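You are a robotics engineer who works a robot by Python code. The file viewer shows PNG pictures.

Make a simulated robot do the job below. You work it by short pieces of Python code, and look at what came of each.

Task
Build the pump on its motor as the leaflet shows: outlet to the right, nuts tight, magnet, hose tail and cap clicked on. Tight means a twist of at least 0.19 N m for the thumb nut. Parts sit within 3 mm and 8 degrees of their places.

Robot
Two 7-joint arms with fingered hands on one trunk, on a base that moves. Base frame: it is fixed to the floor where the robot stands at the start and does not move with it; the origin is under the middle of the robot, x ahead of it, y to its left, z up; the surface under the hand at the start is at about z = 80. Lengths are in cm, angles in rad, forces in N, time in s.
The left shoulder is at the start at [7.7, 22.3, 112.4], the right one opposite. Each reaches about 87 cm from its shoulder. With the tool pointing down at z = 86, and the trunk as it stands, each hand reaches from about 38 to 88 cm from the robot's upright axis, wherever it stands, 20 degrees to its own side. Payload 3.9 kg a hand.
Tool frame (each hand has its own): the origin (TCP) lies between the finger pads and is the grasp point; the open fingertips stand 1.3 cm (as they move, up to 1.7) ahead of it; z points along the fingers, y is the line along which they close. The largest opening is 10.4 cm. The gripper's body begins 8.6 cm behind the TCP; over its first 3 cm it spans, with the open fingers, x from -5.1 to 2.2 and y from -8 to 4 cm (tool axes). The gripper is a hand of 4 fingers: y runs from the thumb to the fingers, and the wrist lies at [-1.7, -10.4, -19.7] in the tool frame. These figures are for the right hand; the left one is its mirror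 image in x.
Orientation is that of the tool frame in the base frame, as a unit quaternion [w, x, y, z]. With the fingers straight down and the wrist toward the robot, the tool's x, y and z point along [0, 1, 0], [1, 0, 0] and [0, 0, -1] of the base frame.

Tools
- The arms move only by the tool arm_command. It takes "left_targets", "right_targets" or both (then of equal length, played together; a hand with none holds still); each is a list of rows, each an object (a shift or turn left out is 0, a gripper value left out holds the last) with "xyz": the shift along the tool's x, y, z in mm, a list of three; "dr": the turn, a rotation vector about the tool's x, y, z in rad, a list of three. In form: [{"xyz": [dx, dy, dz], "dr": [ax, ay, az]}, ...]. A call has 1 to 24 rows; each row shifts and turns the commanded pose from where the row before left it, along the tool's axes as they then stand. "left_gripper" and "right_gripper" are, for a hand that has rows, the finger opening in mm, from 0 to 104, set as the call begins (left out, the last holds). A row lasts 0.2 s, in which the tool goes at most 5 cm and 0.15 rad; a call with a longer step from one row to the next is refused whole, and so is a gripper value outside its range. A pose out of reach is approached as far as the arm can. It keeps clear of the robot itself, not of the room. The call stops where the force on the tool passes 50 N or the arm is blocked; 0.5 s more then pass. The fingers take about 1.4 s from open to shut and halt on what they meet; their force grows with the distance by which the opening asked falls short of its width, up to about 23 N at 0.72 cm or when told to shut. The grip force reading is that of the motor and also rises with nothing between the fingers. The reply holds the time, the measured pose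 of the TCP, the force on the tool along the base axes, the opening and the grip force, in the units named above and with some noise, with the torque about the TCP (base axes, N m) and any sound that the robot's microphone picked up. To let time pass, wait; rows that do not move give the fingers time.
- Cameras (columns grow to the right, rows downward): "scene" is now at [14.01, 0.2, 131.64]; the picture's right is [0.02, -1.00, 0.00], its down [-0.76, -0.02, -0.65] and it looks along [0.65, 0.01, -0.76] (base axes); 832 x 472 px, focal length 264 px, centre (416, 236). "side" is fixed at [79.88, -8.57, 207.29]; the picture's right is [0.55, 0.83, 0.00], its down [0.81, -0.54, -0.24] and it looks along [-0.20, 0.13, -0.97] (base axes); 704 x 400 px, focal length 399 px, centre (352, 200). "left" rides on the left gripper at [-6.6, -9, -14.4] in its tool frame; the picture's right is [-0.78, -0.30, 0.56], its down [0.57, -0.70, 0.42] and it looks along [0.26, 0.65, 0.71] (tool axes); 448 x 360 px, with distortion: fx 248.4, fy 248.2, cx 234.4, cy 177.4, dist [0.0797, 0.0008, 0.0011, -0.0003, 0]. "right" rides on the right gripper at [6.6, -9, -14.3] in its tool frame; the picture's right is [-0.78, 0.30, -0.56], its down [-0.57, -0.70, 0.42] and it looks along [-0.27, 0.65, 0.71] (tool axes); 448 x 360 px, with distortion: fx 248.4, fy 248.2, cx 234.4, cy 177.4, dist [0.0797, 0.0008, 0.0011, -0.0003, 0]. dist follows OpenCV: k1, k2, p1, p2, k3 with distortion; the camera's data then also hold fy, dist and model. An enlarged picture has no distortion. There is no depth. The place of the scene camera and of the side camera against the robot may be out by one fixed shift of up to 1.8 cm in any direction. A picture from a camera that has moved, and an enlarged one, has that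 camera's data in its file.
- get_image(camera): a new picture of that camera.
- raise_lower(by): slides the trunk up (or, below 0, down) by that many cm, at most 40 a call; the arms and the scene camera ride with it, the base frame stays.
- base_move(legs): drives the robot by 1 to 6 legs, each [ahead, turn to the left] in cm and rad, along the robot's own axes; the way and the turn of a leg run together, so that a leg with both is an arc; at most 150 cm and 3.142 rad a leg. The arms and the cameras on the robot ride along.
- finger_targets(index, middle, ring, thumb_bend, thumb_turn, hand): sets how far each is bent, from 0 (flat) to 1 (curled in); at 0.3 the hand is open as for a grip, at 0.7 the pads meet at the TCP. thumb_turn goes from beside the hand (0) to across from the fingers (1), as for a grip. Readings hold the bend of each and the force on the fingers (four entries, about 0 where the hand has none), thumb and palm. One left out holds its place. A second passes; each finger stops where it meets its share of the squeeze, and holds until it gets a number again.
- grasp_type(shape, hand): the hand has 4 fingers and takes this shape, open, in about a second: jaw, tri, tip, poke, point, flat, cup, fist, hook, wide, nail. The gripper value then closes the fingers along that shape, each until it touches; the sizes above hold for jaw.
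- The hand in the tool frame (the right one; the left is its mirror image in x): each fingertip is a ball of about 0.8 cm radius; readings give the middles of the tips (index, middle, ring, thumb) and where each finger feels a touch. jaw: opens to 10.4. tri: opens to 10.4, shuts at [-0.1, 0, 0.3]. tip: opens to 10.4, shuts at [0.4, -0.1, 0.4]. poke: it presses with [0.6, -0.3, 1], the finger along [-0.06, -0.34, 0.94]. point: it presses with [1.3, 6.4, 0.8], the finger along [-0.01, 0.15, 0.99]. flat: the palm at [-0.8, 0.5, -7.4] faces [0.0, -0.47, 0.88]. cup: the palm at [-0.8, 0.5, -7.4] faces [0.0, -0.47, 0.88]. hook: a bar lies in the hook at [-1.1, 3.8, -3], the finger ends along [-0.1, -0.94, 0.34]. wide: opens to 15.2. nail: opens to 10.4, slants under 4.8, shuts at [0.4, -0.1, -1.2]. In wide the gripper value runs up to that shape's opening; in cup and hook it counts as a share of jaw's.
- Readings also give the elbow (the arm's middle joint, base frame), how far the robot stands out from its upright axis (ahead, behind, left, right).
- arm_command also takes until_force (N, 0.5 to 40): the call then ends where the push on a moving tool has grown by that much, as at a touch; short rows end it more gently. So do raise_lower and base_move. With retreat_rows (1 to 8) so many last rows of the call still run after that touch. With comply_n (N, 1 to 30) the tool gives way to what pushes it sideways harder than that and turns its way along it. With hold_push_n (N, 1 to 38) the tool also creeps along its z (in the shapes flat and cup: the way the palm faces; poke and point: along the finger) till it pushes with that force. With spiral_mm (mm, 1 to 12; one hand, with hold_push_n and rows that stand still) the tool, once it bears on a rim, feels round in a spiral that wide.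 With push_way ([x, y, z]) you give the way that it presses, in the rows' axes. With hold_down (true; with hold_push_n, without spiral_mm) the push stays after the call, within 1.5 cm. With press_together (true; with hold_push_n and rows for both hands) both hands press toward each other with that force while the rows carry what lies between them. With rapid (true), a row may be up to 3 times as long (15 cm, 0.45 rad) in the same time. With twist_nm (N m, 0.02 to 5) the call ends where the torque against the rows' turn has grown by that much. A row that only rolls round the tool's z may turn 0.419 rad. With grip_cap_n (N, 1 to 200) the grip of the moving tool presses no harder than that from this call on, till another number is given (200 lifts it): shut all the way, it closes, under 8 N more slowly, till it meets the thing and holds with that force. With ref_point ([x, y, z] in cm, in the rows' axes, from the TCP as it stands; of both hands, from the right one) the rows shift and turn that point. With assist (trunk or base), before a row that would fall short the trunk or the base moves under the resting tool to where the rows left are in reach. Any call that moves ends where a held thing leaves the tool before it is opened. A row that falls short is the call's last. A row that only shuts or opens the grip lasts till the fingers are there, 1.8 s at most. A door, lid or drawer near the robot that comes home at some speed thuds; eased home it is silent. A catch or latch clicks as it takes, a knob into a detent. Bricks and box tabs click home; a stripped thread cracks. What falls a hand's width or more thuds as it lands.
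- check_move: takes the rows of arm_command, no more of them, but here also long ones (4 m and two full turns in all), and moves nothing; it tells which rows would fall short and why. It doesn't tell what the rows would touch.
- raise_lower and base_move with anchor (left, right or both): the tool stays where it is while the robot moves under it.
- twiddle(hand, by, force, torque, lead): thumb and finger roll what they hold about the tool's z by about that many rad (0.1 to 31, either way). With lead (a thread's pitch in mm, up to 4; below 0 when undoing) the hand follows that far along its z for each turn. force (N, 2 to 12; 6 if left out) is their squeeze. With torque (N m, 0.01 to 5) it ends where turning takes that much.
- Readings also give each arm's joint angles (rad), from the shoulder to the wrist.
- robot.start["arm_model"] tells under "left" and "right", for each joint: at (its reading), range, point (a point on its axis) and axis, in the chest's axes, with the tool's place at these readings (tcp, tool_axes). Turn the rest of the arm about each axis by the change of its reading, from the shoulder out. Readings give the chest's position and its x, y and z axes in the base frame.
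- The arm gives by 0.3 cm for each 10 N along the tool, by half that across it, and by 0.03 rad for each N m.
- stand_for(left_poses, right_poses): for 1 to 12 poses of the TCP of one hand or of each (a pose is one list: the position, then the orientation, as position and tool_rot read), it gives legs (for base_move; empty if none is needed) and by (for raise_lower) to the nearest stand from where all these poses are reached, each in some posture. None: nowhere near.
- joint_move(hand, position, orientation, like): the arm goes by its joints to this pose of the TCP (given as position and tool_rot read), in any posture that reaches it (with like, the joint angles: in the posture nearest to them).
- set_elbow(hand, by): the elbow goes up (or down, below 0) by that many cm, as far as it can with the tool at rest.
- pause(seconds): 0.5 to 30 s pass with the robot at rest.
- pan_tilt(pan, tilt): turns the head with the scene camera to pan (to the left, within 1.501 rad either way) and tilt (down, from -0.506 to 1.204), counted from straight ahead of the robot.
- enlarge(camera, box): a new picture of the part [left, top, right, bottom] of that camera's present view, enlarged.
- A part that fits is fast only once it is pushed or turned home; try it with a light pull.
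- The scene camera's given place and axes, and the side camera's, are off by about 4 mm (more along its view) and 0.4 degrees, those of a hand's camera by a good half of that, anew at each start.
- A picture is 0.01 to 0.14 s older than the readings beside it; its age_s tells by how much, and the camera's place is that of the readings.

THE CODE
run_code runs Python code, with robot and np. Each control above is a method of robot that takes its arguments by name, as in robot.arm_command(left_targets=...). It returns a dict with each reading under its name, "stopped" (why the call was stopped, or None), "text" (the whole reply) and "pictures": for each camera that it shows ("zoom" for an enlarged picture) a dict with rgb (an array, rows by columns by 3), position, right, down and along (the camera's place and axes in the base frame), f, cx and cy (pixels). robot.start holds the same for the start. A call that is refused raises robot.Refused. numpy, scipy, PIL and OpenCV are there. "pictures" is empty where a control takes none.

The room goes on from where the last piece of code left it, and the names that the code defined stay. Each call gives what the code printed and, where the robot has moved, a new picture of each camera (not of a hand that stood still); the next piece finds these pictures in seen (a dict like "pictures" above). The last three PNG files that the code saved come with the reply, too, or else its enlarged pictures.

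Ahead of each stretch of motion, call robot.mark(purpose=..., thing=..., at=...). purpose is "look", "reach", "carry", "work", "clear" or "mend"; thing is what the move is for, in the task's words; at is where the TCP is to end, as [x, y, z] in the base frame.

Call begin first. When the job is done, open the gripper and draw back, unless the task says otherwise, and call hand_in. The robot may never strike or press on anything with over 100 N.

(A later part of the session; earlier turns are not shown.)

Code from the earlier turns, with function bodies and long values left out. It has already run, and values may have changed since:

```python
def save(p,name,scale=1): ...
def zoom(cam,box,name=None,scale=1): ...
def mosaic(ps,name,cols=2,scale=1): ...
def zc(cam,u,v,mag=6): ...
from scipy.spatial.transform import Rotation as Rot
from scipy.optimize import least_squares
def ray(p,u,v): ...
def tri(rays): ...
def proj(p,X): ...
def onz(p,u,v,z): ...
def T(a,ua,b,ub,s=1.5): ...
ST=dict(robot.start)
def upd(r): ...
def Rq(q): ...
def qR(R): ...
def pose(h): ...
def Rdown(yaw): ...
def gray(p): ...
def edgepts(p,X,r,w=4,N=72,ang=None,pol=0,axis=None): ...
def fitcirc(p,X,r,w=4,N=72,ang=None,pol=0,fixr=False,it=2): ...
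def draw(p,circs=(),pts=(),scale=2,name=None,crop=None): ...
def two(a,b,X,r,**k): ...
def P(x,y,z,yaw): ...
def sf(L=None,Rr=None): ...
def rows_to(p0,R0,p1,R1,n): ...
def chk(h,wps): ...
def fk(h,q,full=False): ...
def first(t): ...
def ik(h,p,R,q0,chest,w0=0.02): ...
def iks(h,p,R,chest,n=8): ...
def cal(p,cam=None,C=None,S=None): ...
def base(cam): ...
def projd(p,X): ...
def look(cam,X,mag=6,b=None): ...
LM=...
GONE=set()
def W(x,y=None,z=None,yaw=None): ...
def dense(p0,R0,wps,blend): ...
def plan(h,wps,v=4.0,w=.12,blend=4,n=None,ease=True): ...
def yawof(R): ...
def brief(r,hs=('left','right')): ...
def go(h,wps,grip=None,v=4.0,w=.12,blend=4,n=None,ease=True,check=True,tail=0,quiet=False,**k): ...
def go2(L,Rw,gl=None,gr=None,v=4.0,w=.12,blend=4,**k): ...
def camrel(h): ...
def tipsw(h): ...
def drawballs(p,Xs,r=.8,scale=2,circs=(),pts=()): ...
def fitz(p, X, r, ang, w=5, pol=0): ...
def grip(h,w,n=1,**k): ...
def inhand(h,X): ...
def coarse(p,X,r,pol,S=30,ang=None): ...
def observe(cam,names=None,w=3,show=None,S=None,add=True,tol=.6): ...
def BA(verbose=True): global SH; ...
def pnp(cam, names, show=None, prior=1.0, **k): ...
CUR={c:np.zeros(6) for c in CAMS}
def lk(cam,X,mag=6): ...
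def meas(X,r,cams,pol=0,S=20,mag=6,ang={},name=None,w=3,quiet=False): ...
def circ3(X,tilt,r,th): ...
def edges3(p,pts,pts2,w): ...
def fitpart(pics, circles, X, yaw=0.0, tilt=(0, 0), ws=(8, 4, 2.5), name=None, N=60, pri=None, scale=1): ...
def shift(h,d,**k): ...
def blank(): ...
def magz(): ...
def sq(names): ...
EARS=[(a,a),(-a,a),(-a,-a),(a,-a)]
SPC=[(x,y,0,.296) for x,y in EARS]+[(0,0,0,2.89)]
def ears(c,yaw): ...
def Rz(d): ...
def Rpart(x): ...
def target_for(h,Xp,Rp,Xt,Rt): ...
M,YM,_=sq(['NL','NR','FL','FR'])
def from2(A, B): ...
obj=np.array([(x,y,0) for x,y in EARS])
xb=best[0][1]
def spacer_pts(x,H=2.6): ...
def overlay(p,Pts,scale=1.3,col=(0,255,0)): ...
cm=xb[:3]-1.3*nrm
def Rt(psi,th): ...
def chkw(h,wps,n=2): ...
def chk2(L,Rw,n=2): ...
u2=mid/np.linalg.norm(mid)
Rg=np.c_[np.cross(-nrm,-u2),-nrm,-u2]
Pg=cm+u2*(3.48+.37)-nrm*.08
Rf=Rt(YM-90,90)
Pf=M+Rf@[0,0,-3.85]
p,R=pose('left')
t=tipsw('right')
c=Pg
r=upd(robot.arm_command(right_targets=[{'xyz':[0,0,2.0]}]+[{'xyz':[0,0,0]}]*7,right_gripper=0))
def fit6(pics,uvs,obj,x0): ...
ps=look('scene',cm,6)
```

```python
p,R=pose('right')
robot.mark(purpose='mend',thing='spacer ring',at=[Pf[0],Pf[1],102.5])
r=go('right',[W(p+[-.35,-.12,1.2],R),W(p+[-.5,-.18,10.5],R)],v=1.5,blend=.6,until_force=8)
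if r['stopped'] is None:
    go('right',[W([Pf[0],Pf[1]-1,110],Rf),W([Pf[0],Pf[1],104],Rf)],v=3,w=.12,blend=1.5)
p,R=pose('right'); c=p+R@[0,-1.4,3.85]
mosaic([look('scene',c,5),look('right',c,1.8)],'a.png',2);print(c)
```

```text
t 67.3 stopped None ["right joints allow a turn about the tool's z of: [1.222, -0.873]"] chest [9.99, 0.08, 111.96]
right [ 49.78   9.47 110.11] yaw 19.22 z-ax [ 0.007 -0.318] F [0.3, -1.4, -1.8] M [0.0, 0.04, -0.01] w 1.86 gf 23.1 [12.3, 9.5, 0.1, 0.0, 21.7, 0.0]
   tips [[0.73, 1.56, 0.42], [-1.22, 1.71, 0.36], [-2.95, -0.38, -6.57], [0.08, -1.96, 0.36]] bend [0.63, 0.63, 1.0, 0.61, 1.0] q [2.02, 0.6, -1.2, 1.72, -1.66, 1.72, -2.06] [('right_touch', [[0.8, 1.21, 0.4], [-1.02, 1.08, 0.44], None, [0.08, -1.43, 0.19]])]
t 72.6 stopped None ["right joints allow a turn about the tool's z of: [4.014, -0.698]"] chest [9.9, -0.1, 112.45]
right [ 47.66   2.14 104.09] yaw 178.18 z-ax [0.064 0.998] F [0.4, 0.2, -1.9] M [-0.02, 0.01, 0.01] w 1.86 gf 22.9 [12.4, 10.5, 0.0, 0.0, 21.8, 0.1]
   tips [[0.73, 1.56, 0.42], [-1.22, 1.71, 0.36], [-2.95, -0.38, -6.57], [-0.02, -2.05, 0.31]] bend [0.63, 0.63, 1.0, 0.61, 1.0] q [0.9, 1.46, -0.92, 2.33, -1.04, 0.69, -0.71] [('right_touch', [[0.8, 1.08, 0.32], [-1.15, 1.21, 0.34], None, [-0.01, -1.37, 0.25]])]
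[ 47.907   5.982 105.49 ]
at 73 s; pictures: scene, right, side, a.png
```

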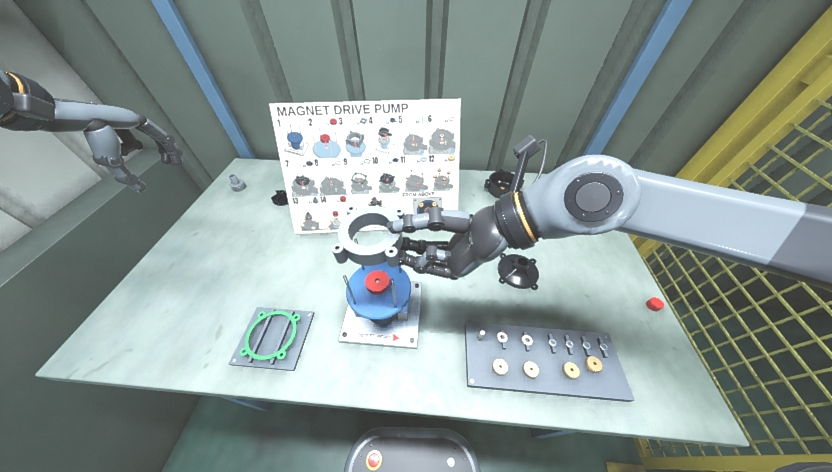

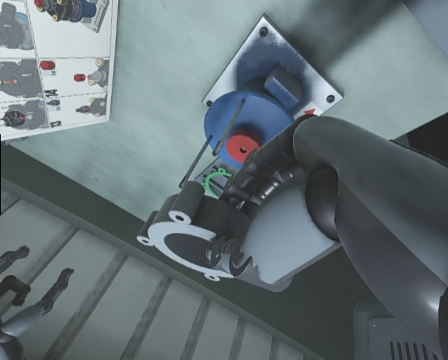

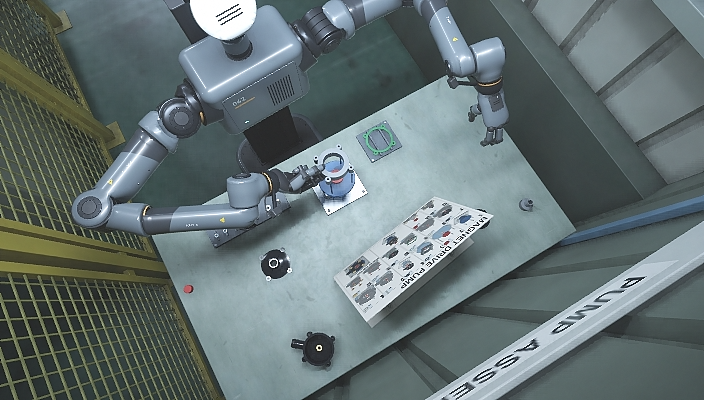

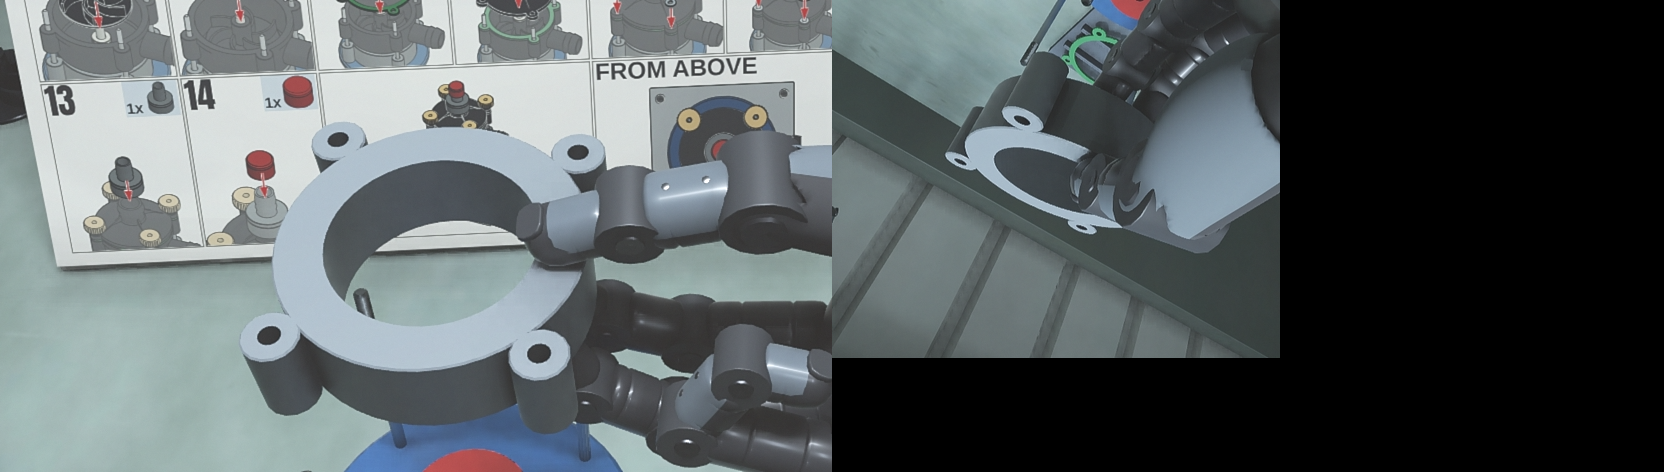

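```python
def scheck():
    g=observe('scene',['gFL','gNR','gNL','w1','n1','n4','cov'],add=False); d=np.array([x[1] for x in g]); print('scene check',len(g),d.mean(0).round(3),abs(d).max())
scheck()
ps=look('scene',c,5)
uv=np.array([(338,139),(268,335),(539,353),(578,152)]) # FL,NL,NR,FR
x,cst=fit6([ps],[uv],[obj],np.r_[c,0,0,0]);print(x,cst)
xs=fitpart([lk('scene',c,6),lk('side',c,6)],SPC,x[:3],yaw=np.degrees(x[5]),tilt=x[3:5],ws=(5,3,2))
tp,tR=target_for('right',xs[:3],Rpart(xs),[M[0],M[1],M[2]+2.6+.7],Rz(YM))
robot.mark(purpose='carry',thing='spacer ring',at=[tp[0],tp[1],93.5])
go('right',[W(tp,tR)],v=1.2,w=.04)
c=np.array([M[0],M[1],M[2]+3.3])
xs=fitpart([lk('scene',c,6),lk('side',c,6)],SPC,c,yaw=YM,ws=(12,6,3,2),name='a.png',scale=1.5);print(xs[:3]-M,YM)
```

```text
scene check 7 [0.01 0.  ] 0.01
[ 47.948   5.599 105.346  -0.03   -0.034  -0.082] 0.071934556114571
fit X [ 47.98    5.605 105.288] tilt deg [-1.8 -2. ] yaw -4.67 inl 444/453 sd [0.   0.   0.01 0.08 0.06 0.05]
t 73.9 stopped None ["right joints allow a turn about the tool's z of: [4.014, -4.014]"] chest [9.9, -0.11, 112.45]
right [ 47.66   2.37 100.67] yaw 144.01 z-ax [0.046 0.999] F [0.0, -0.1, -0.9] M [-0.06, -0.03, 0.0] w 1.86 gf 23.1 [12.4, 10.4, 0.1, 0.1, 21.7, 0.0]
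   tips [[0.73, 1.56, 0.42], [-1.22, 1.71, 0.36], [-2.95, -0.38, -6.57], [-0.02, -2.05, 0.31]] bend [0.63, 0.63, 1.0, 0.61, 1.0] q [0.82, 1.4, -0.97, 2.29, -1.06, 0.66, -0.79] [('right_touch', [[0.79, 1.03, 0.4], [-1.02, 1.26, 0.42], None, [-0.02, -1.51, 0.19]])]
fit X [ 47.932   5.907 102.011] tilt deg [-0.2  -0.05] yaw -3.59 inl 443/454 sd [0.   0.   0.01 0.08 0.07 0.05]
[ 0.069 -0.094  3.274] -3.568577827135132
at 74 s; pictures: scene, right, side, a.png
```

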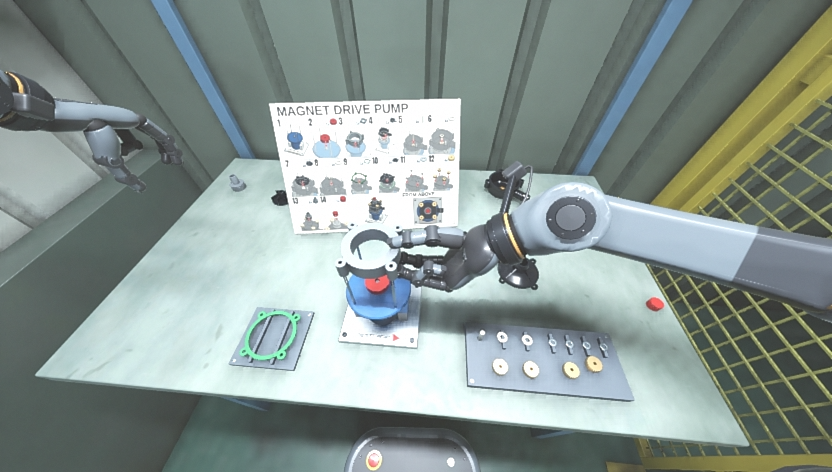

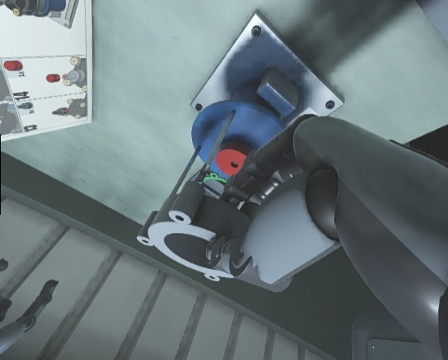

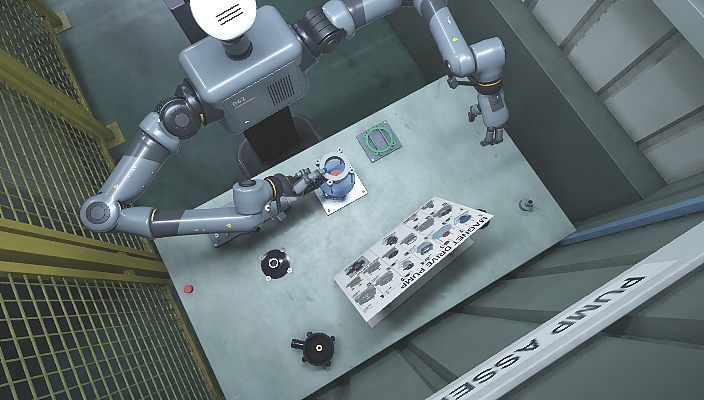

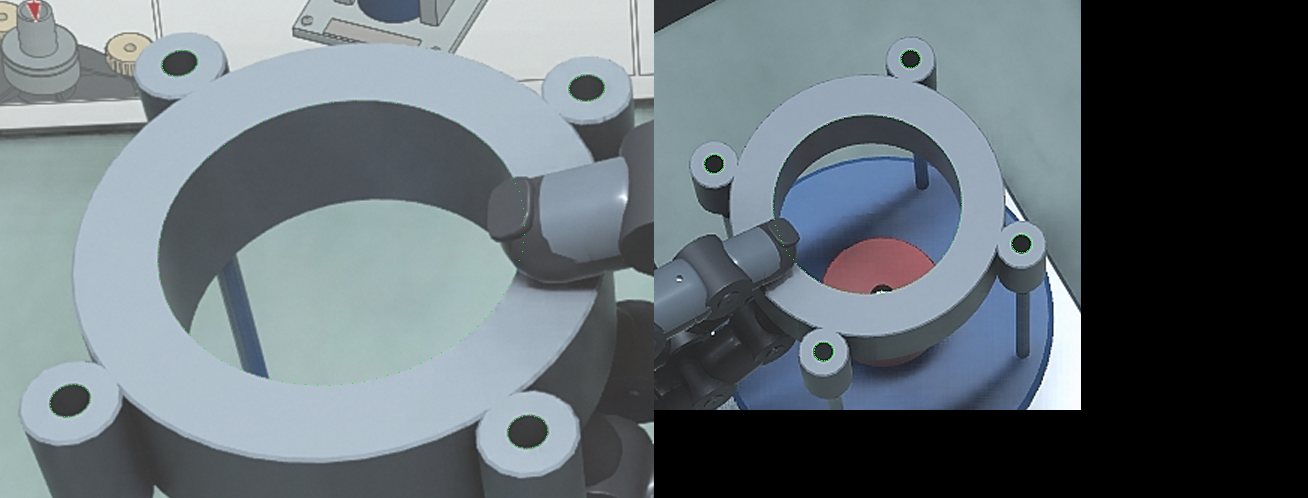

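```python
p,R=pose('right'); d=M-xs[:3]; d[2]=0
robot.mark(purpose='carry',thing='spacer ring',at=(p+d+[0,0,-6.3]).tolist())
r=go('right',[W(p+d+[0,0,-.3],R),W(p+d+[0,0,-6.3],R)],v=.35,blend=.05,ease=False,until_force=5)
c=xs[:3]+pose('right')[0]-p
xs=fitpart([lk('scene',c,6),lk('side',c,6)],SPC,c,yaw=YM,ws=(12,6,3,2));print(xs[:3]-M,YM)
save(lk('scene',c+[0,-2,-2],5),'a.png')
```

```text
t 78.4 stopped stopped in row 19 (right hand): the force on the tool changed by as much as was asked; the commanded pose now lies on the row's line, as far along as the tool got ["right joints allow a turn about the tool's z of: [4.363, -3.84]", "stopped in row 19 (right hand): the force on the tool changed by as much as was asked; the commanded pose now lies on the row's line, as far along as the tool got"] chest [9.93, -0.01, 112.3]
right [47.46  2.77 94.76] yaw 146.55 z-ax [0.044 0.999] F [-0.6, 0.0, -0.4] M [-0.11, -0.04, 0.0] w 1.79 gf 23.4 [13.6, 11.5, 0.1, 0.1, 22.9, 0.0]
   tips [[0.73, 1.56, 0.42], [-1.12, 1.57, 0.34], [-2.95, -0.38, -6.57], [0.09, -2.02, 0.27]] bend [0.64, 0.64, 1.0, 0.61, 1.0] q [0.75, 1.34, -1.07, 2.25, -1.15, 0.59, -0.88] [('right_touch', [[0.75, 1.03, 0.44], [-1.09, 1.18, 0.4], None, [0.2, -1.55, 0.18]])]
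fit X [47.935  6.028 96.159] tilt deg [-0.66  2.2 ] yaw -3.52 inl 398/453 sd [0.   0.   0.01 0.13 0.11 0.06]
[ 0.072  0.027 -2.578] -3.568577827135132
at 78 s; pictures: scene, right, side, a.png
```

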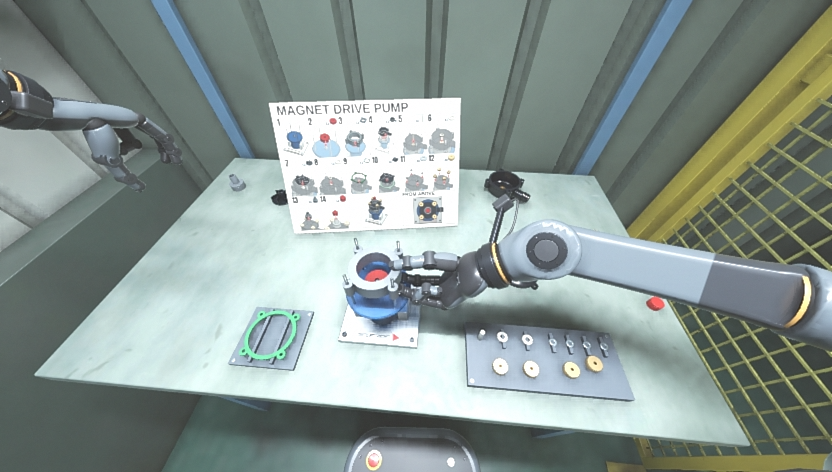

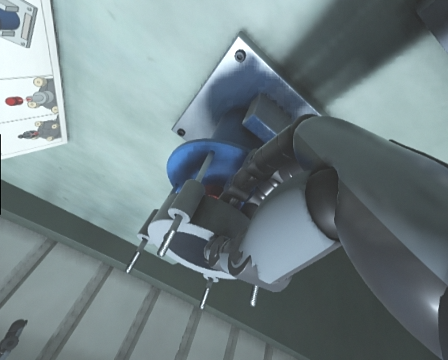

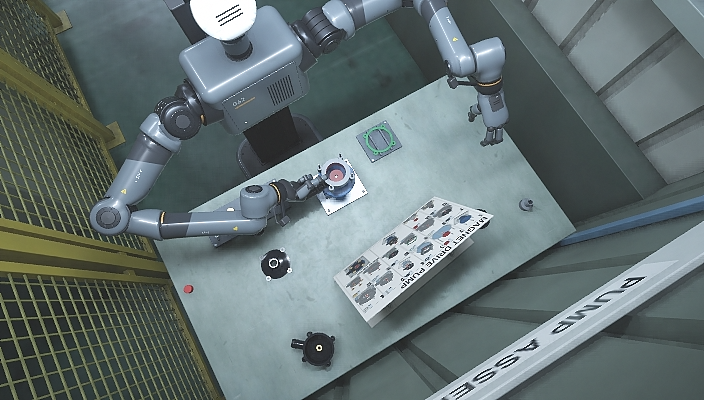

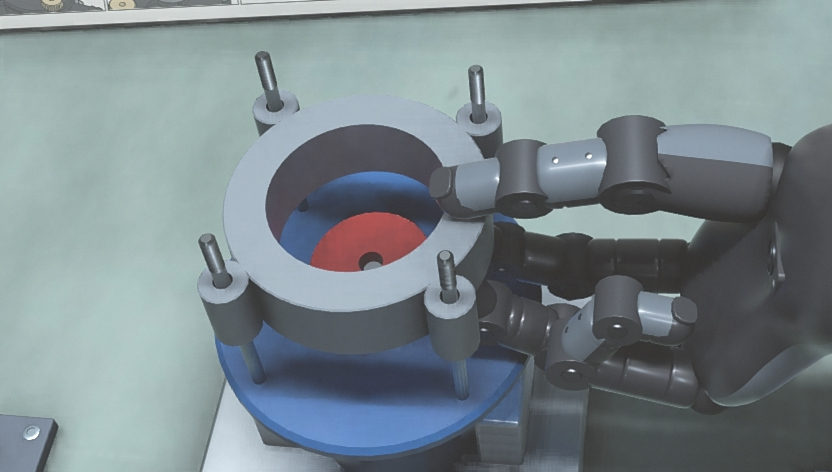

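```python
p,R=pose('right')
robot.mark(purpose='clear',thing='spacer ring',at=(p+R@[0,0,-5]).tolist())
rows=[{'xyz':[0,0,0]}]*3+[{'xyz':[0,1.0,-2]},{'xyz':[0,1.0,-4]},{'xyz':[0,0,-6]},{'xyz':[0,0,-8]},{'xyz':[0,0,-14]},{'xyz':[0,0,-14]}]
r=upd(robot.arm_command(right_targets=rows,right_gripper=34));brief(r,['right'])
c=np.array([M[0],M[1],92.5])
xs=fitpart([lk('scene',c,6),lk('side',c,6)],SPC,c,yaw=YM,ws=(12,6,3,2));print(xs[:3]-M,YM)
save(lk('scene',c+[0,-2,0],5),'a.png')
```

```text
t 81.5 stopped None ["right joints allow a turn about the tool's z of: [4.189, -3.84]"] chest [9.93, 0.0, 112.3]
right [47.51 -2.32 94.54] yaw 144.62 z-ax [0.043 0.999] F [0.9, 0.2, -0.4] M [-0.02, 0.0, -0.01] w 3.46 gf 0.0 [0.0, 0.0, 0.0, 0.1, 0.0, 0.0]
   tips [[0.9, 2.51, 0.44], [-1.07, 2.61, 0.4], [-2.92, -0.7, -5.42], [-0.02, -2.63, 0.29]] bend [0.56, 0.56, 0.95, 0.56, 1.0] q [0.56, 1.5, -0.95, 2.27, -0.96, 0.62, -1.15] []
fit X [47.838  5.955 92.487] tilt deg [-0.05  0.07] yaw -3.60 inl 407/450 sd [0.   0.   0.01 0.14 0.12 0.06]
[-0.025 -0.047 -6.25 ] -3.568577827135132
at 81 s; pictures: scene, right, side, a.png
```

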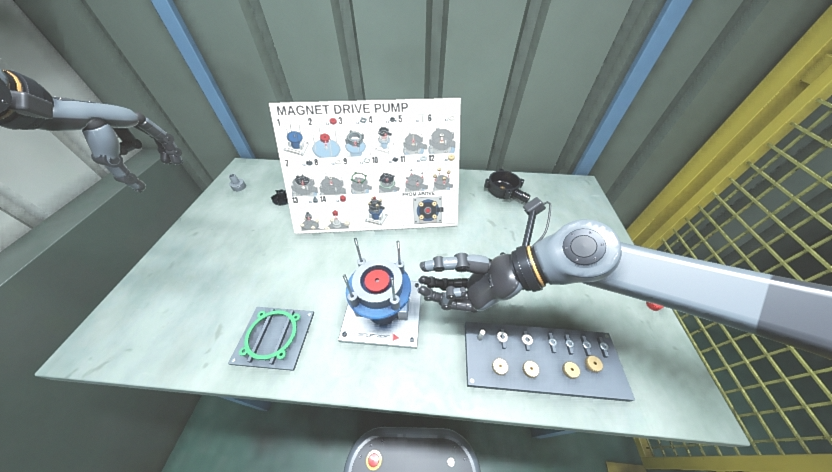

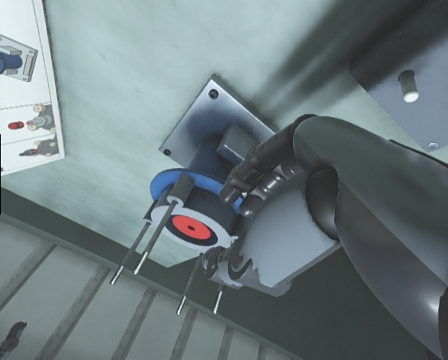

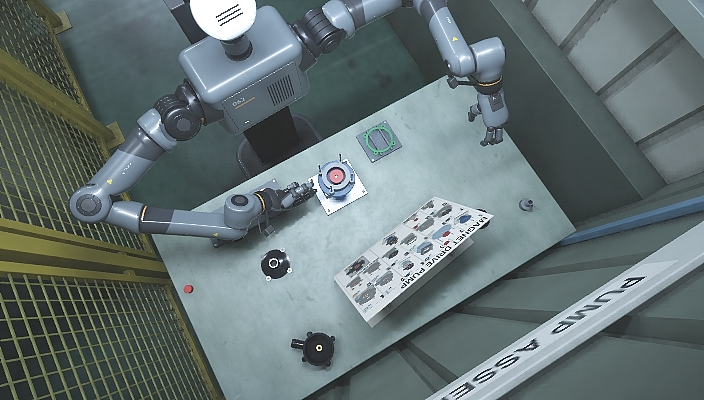

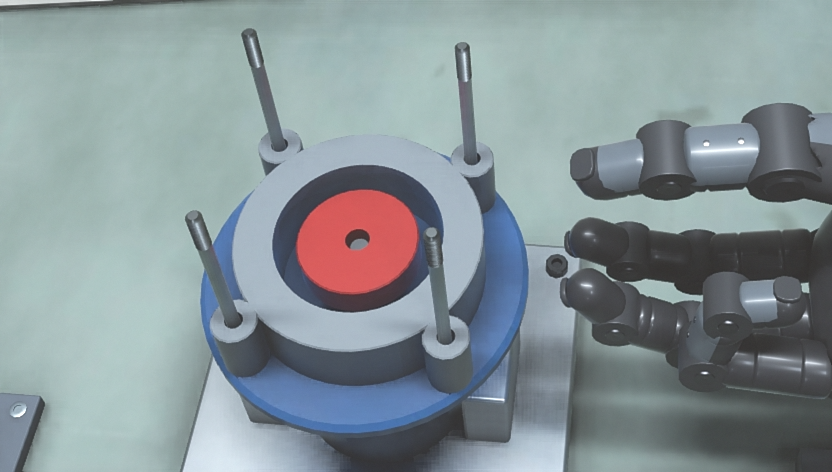

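```python
def bright(p,g=.55):
    q=dict(p);q.pop('_sm',None); q['rgb']=(255*np.clip((p['rgb'].astype(float)-10)/120,0,1)**g).astype(np.uint8); return q
p,R=pose('right'); ps=lk('scene',np.array([M[0],M[1]-2,92.5]),5)
for n,uv in [('PIP',(700,372)),('DIP',(725,326))]:
    o,d=ray(ps,*uv);o=R.T@(o-p);d=R.T@d;print(n,o+d*(-4.2-o[0])/d[0])
hc=np.array([86.8,-25.4,83.75])
P1,P2=bright(lk('scene',hc)),bright(lk('side',hc))
for r_ in(3.9,4.5): print([ (F['X'].round(2),round(F['r'],2),F['n']) for F in (fitcirc(P1,hc,r_,w=8),fitcirc(P2,hc,r_,w=8))])
HS=[(x,y,0,.296) for x,y in EARS]+[(0,0,0,3.9)]
xh=fitpart([P1,P2],HS,hc,yaw=-43.9,name='a.png',scale=2,ws=(5,3,2))
print('bush',fitcirc(P2,[xh[0],xh[1],80.6],.8,w=8)['r'],fitcirc(P2,[xh[0],xh[1],80.6],.38,w=5)['r'],fitcirc(P2,[xh[0],xh[1],80.6],.38,w=5)['X'])
q0=np.array(ST['right_joint angles']);ch=np.array([9.95,0,112.2])
q1,e,m=ik('right',np.array([xh[0]-2,xh[1],95]),Rdown(np.degrees(xh[5])),np.array([1.1,.6,-1,1,.6,-1.3,1.4]),ch);print(q1,e,m)
for t in np.linspace(0,1,8):
    pt,Rt_,pts=fk('right',q0+(q1-q0)*t,True);print((pt+ch).round(1),(pt+ch+Rt_@[6.6,-9,-14.3]).round(0),(pts[3]+ch).round(0))
```

```text
PIP [-4.2    2.105 -3.29 ]
DIP [-4.2   -0.803 -3.707]
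[(array([ 87.05, -25.77,  83.75]), np.float64(4.01), 72), (array([ 86.87, -25.74,  83.75]), np.float64(4.0), 72)]
[(array([ 87.02, -25.77,  83.75]), np.float64(4.6), 42), (array([ 86.86, -25.39,  83.75]), np.float64(4.32), 32)]
fit X [ 86.839 -25.56   83.84 ] tilt deg [ 2.21 -0.69] yaw -45.24 inl 266/433 sd [0.01 0.01 0.01 0.27 0.17 0.13]
bush 0.8514813969139884 0.4223915089832971 [ 86.882 -25.754  80.6  ]
[ 1.384  0.847 -1.304  1.267  0.95  -1.452  1.547] 0.0003744131768404254 0.5556262525347273
[47.4 -2.3 94.4] [ 54. -17. 103.] [ 26. -50. 111.]
[61.1 -3.7 99.4] [ 60. -22. 102.] [ 29. -49. 110.]
[ 72.7  -8.8 101.9] [ 63. -24. 100.] [ 32. -48. 109.]
[ 81.1 -15.1 101.8] [ 65. -23.  99.] [ 35. -46. 109.]
[ 85.9 -20.5  99.8] [ 68. -20. 100.] [ 38. -44. 109.]
[ 87.7 -24.1  97.3] [ 72. -16. 103.] [ 41. -41. 110.]
[ 87.1 -25.6  95.5] [ 78. -14. 106.] [ 43. -38. 112.]
[ 84.8 -25.6  95. ] [ 83. -15. 109.] [ 45. -35. 114.]
at 81 s; pictures: a.png
```

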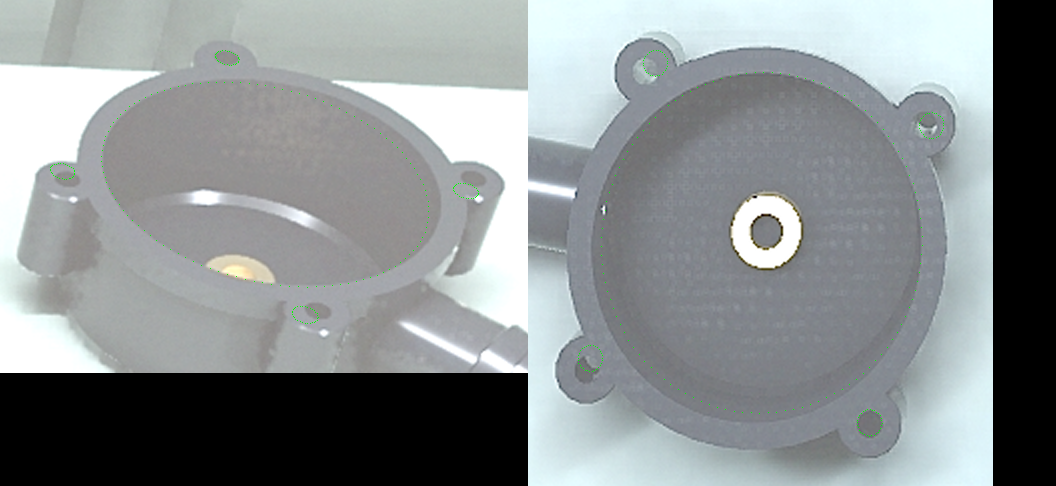

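```python
hc=np.array([86.87,-25.74,83.85]);HS=[(x,y,0,.296) for x,y in EARS]+[(0,0,0,4.0)]
xh=fitpart([P1,P2],HS,hc,yaw=-43.9,ws=(8,5,3,2))
b=base('right');cp=b['position']
def box(b,lo,hi):
    Rc=np.c_[b['right'],b['down'],b['along']];L=[]
    for ax in range(3):
        for i in(0,1):
            for j in(0,1):
                for t in np.linspace(0,1,8):
                    v=[i,j];v.insert(ax,t);L.append(np.array(lo)+(np.array(hi)-lo)*v)
    return b['position']+np.array(L)@Rc.T
B=box(b,[-2,-1.2,-2.4],[2,1.2,0]);bl=base('left');BL=box(bl,[-2,-1.2,-2.4],[2,1.2,0])
TRc=np.array([86.75,-9.9,106.2]);BRc=np.array([72.4,-11.3,79.7]);edge=np.linspace(BRc,TRc,15)
mosaic([overlay(look('scene',cp),B,.8),overlay(look('side',bl['position']),BL,.9),overlay(look('scene',edge[7],3),edge,.8),overlay(look('side',edge[7],4),edge,.9)],'a.png',2)
```

```text
fit X [ 86.866 -25.708  83.884] tilt deg [-0.06  0.01] yaw -43.64 inl 479/496 sd [0.01 0.01 0.01 0.11 0.1  0.09]
at 81 s; pictures: a.png
```

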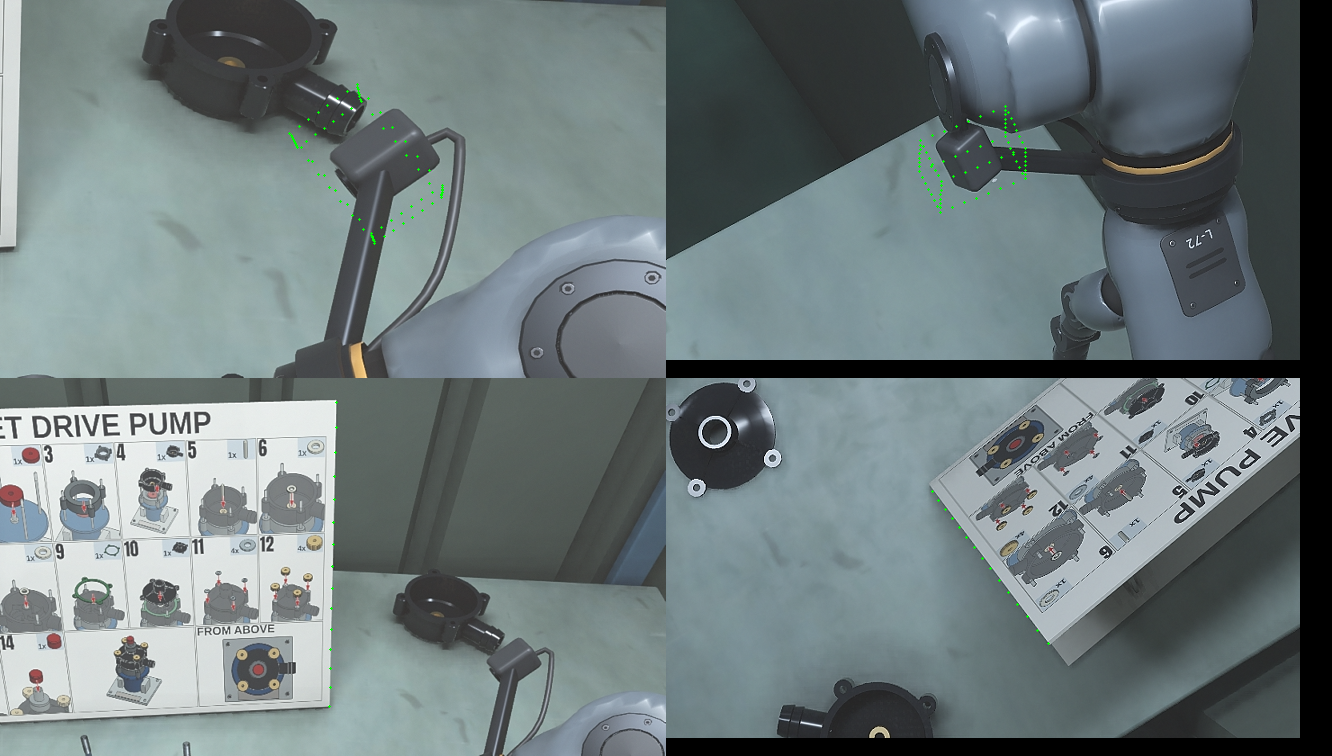

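```python
YH=np.degrees(xh[5]); tp=np.array([68,-35,102.])
q1,e,m=ik('right',tp,Rdown(YH),np.array([1.1,.9,-1,1.7,1.0,-1.5,1.4]),ch);print(q1,e,m)
ok=True
for t in np.linspace(0,1,8):
    pt,Rt_,pts=fk('right',q0+(q1-q0)*t,True);print((pt+ch).round(1),(pt+ch+Rt_@[6.6,-9,-14.3]).round(0),(pts[3]+ch).round(0))
blank()
```

```text
[ 1.475  1.603 -1.392  2.094  1.153 -1.457  1.628] 0.0002825556312802549 0.4193522081537595
[47.4 -2.3 94.4] [ 54. -17. 103.] [ 26. -50. 111.]
[ 57.5  -3.5 100.4] [ 57. -21. 103.] [ 27. -50. 112.]
[ 66.3  -8.4 104.1] [ 58. -24. 103.] [ 28. -49. 114.]
[ 72.2 -15.1 105.5] [ 57. -24. 103.] [ 29. -49. 115.]
[ 75.  -21.9 105. ] [ 57. -23. 105.] [ 29. -49. 117.]
[ 74.8 -27.7 103.8] [ 59. -21. 109.] [ 30. -48. 118.]
[ 72.3 -32.1 102.6] [ 63. -21. 113.] [ 30. -48. 120.]
[ 68. -35. 102.] [ 66. -24. 116.] [ 29. -48. 122.]
at 81 s; pictures: z.png
```

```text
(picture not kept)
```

```python
Rh=Rdown(YH); Ph=np.array([xh[0],xh[1],xh[2]-.65])
robot.mark(purpose='reach',thing='housing',at=Ph.tolist())
r=upd(robot.joint_move(hand='right',position=tp.tolist(),orientation=qR(Rh),like=q1.tolist()));brief(r,['right'])
go('right',[W(Ph+[-1,-2,10],Rh),W(Ph+[0,0,4.2],Rh)],grip=104,blend=4,v=3.5)
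for i,e_ in enumerate(ears(xh[:3],YH)): LM['h%d'%i]=[e_,.296,0]
print(observe('side',['h0','h1','h2','h3']),observe('scene',['h0','h1','h2','h3']))
pnp('right',['h0','h1','h2','h3','cov'],show='b.png',prior=3);camrel('right')
t=tipsw('right');c=Ph+[0,0,2]
mosaic([drawballs(look('scene',c,6),t,scale=1),drawballs(look('side',c+[0,5,0],4),t,scale=1)],'a.png',2)
```

```text
t 84.8 stopped None [] chest [9.99, -0.1, 112.38]
right [ 67.98 -35.01 101.98] yaw -43.84 z-ax [0.003 0.003] F [0.4, -0.2, -0.7] M [-0.02, 0.02, 0.0] w 3.46 gf 0.0 [0.0, 0.1, 0.0, 0.1, 0.0, 0.0]
   tips [[0.9, 2.51, 0.44], [-1.11, 2.51, 0.47], [-2.92, -0.7, -5.42], [-0.02, -2.63, 0.29]] bend [0.56, 0.57, 0.95, 0.56, 1.0] q [1.39, 1.6, -1.3, 2.09, 1.14, -1.47, 1.63] []
t 87.3 stopped None ["right joints allow a turn about the tool's z of: [0.524, -1.571]"] chest [9.99, 0.0, 112.64]
right [ 86.97 -25.74  87.31] yaw -43.33 z-ax [-0.003 -0.008] F [0.6, -0.6, -0.7] M [0.0, -0.01, 0.0] w 10.13 gf 0.0 [0.1, 0.0, 0.0, 0.0, 0.1, 0.1]
   tips [[1.28, 5.88, 0.25], [-1.07, 5.97, 0.41], [-2.92, -0.7, -5.42], [0.03, -6.01, 0.1]] bend [0.3, 0.3, 0.95, 0.3, 0.98] q [1.35, 0.74, -1.47, 1.1, 0.96, -1.25, 1.56] []
[('h0', (0.0, -0.0))] [('h1', (-0.0, 0.0)), ('h2', (0.0, -0.01)), ('h3', (0.02, -0.01))]
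pnp 2 ['h0', 'h1'] d [-0.232 -0.097  0.071] [-0.  -0.6  0.7] res px 0.02
right cam in tool [  6.384  -9.054 -14.409] rot [-0.625  0.82   2.442] read-fk [0.156 0.028 0.126] cam-fk [  6.517  -9.008 -14.503] [-0.627  0.823  2.44 ]
at 87 s; pictures: scene, right, side, b.png, a.png
```

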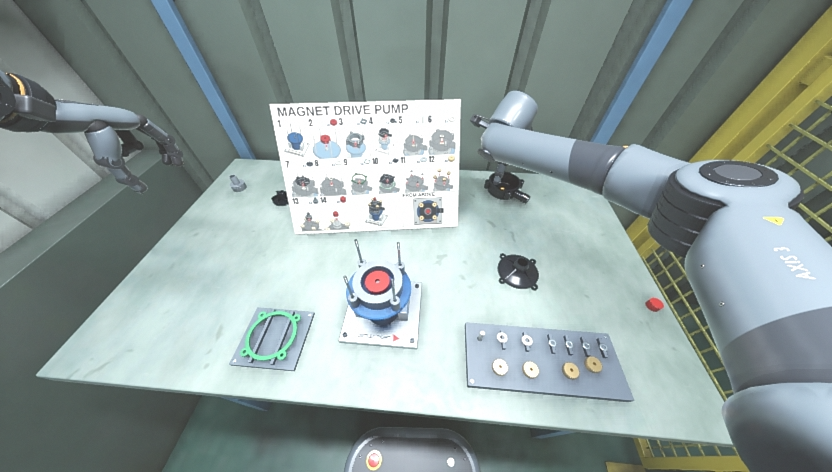

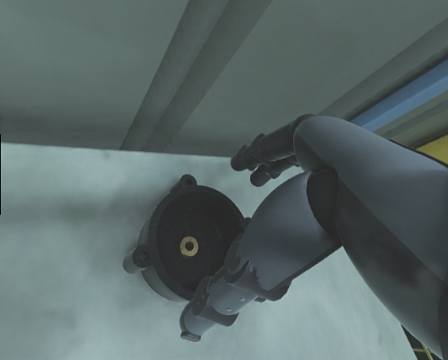

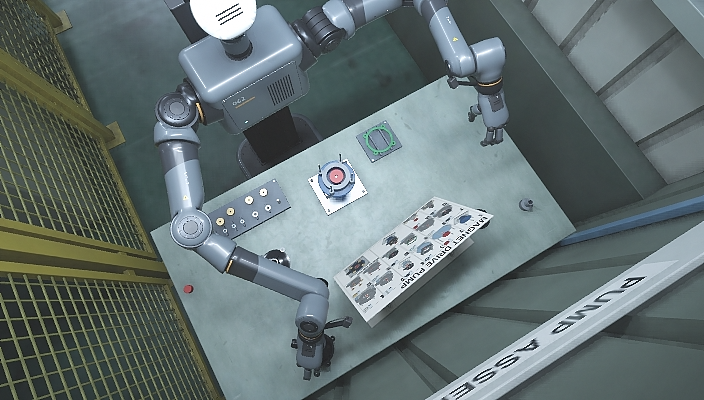

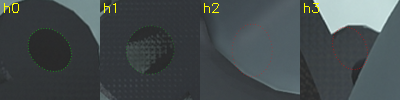

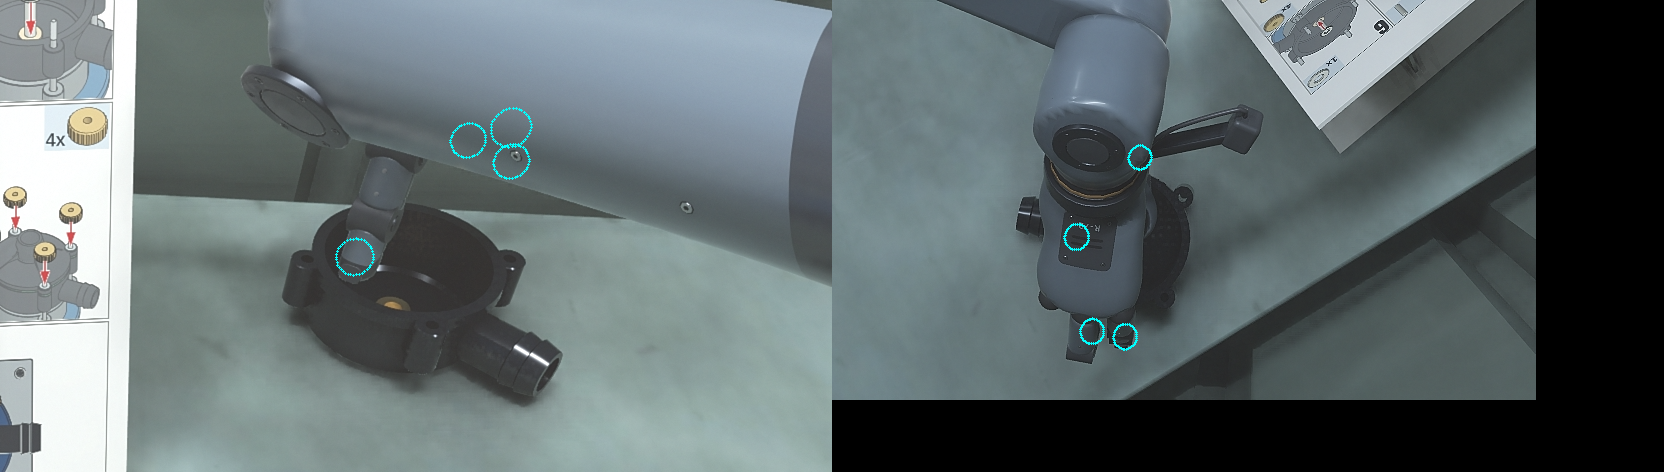

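```python
p,R=pose('right')
r=go('right',[W([p[0]-.03,p[1]+.03,xh[2]-.8],Rh)],v=1.2,until_force=4)
if r['stopped'] is None:
    for i in range(4): GONE.add('h%d'%i)
    grip('right',0)
    CUR['right']=np.array([-.232,-.097,.071,0,-.0006,.0007])
    x2=fitpart([bright(lk('right',xh[:3],1.8)),bright(lk('scene',xh[:3]))],HS,xh[:3],yaw=YH,ws=(12,8,4,2),name='a.png',scale=1.3)
```

```text
t 89.4 stopped None ["right joints allow a turn about the tool's z of: [0.349, -1.571]"] chest [10.05, -0.02, 112.26]
right [ 86.78 -25.54  83.2 ] yaw -43.84 z-ax [-0.004  0.005] F [0.3, -0.3, -0.2] M [-0.01, 0.0, 0.01] w 10.13 gf 0.1 [0.0, 0.1, 0.0, 0.0, 0.0, 0.0]
   tips [[1.28, 5.88, 0.25], [-1.07, 5.97, 0.41], [-2.92, -0.7, -5.42], [0.03, -6.01, 0.1]] bend [0.3, 0.3, 0.95, 0.3, 0.98] q [1.32, 0.7, -1.51, 1.05, 0.96, -1.18, 1.61] []
t 90.5 stopped None ["right joints allow a turn about the tool's z of: [0.349, -1.571]"] chest [10.04, -0.01, 112.26]
right [ 86.77 -25.57  83.23] yaw -43.84 z-ax [-0.004  0.005] F [0.6, 0.2, 0.8] M [0.02, 0.01, 0.0] w 8.77 gf 4.4 [0.0, 0.8, 0.0, 0.0, 0.6, 0.0]
   tips [[1.12, 4.97, 0.31], [-1.03, 4.88, 0.36], [-2.92, -0.7, -5.42], [0.0, -5.51, 0.34]] bend [0.37, 0.39, 0.95, 0.34, 0.98] q [1.32, 0.7, -1.51, 1.05, 0.96, -1.18, 1.61] [('right_mean force', [0.35, 0.15, 0.02]), ('right_touch', [None, [-0.99, 4.25, 0.41], None, [0.17, -4.38, -0.8]])]
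fit X [ 86.76  -25.367  84.04 ] tilt deg [ 3.47 -1.5 ] yaw -43.15 inl 199/412 sd [0.01 0.01 0.01 0.2  0.15 0.11]
at 91 s; pictures: scene, right, side, a.png
```

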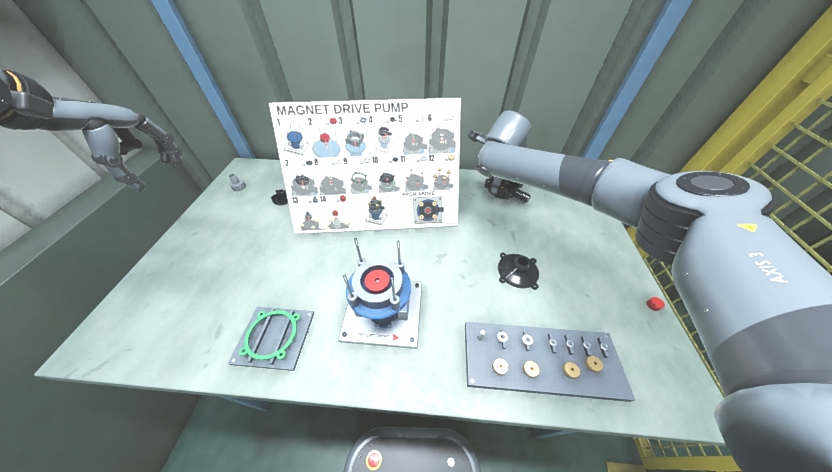

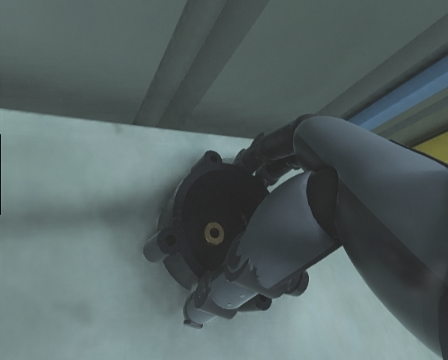

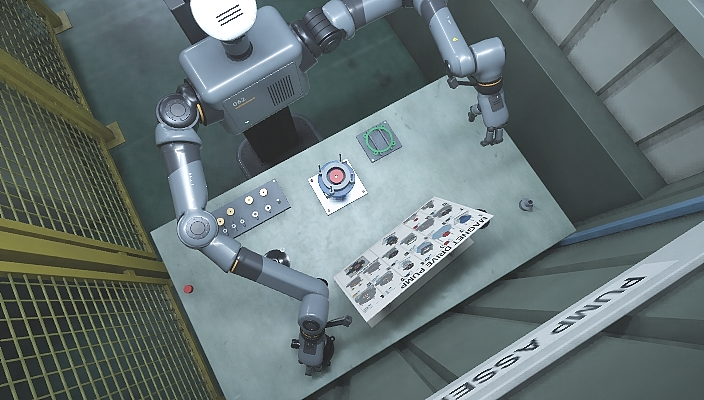

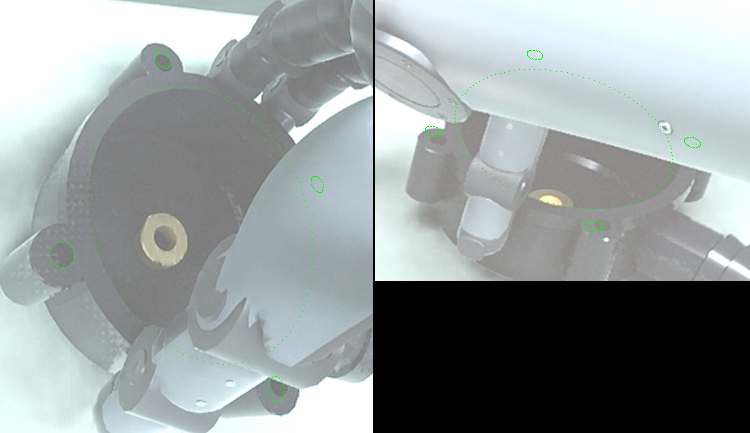

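```python
r=upd(robot.arm_command(right_targets=[{'xyz':[0,0,0]}]*3));brief(r,['right'])
p,R=pose('right')
x2=fitpart([bright(lk('right',xh[:3],1.8)),bright(lk('scene',xh[:3]))],HS,xh[:3]+[-.1,.15,0],yaw=YH,ws=(12,8,4,2),name='a.png',scale=1.3)
```

```text
t 91.4 stopped None ["right joints allow a turn about the tool's z of: [0.349, -1.571]"] chest [10.05, -0.02, 112.26]
right [ 86.79 -25.56  83.23] yaw -43.84 z-ax [-0.002  0.004] F [0.3, -0.8, 1.0] M [0.0, -0.06, -0.01] w 8.39 gf 21.9 [11.3, 10.9, 0.0, 0.0, 21.7, 0.0]
   tips [[1.05, 4.89, 0.36], [-1.06, 4.68, 0.34], [-3.06, -0.62, -5.95], [-0.08, -4.85, 0.45]] bend [0.39, 0.4, 0.99, 0.37, 0.99] q [1.32, 0.7, -1.52, 1.05, 0.96, -1.18, 1.61] [('right_mean force', [0.15, -0.15, 0.37]), ('right_touch', [[0.96, 4.22, 0.4], [-1.1, 4.21, 0.41], None, [-0.03, -4.31, -0.72]])]
fit X [ 86.647 -25.236  84.235] tilt deg [ 6.65 -0.03] yaw -44.58 inl 265/424 sd [0.01 0.01 0.02 0.18 0.16 0.15]
at 91 s; pictures: scene, right, side, a.png
```

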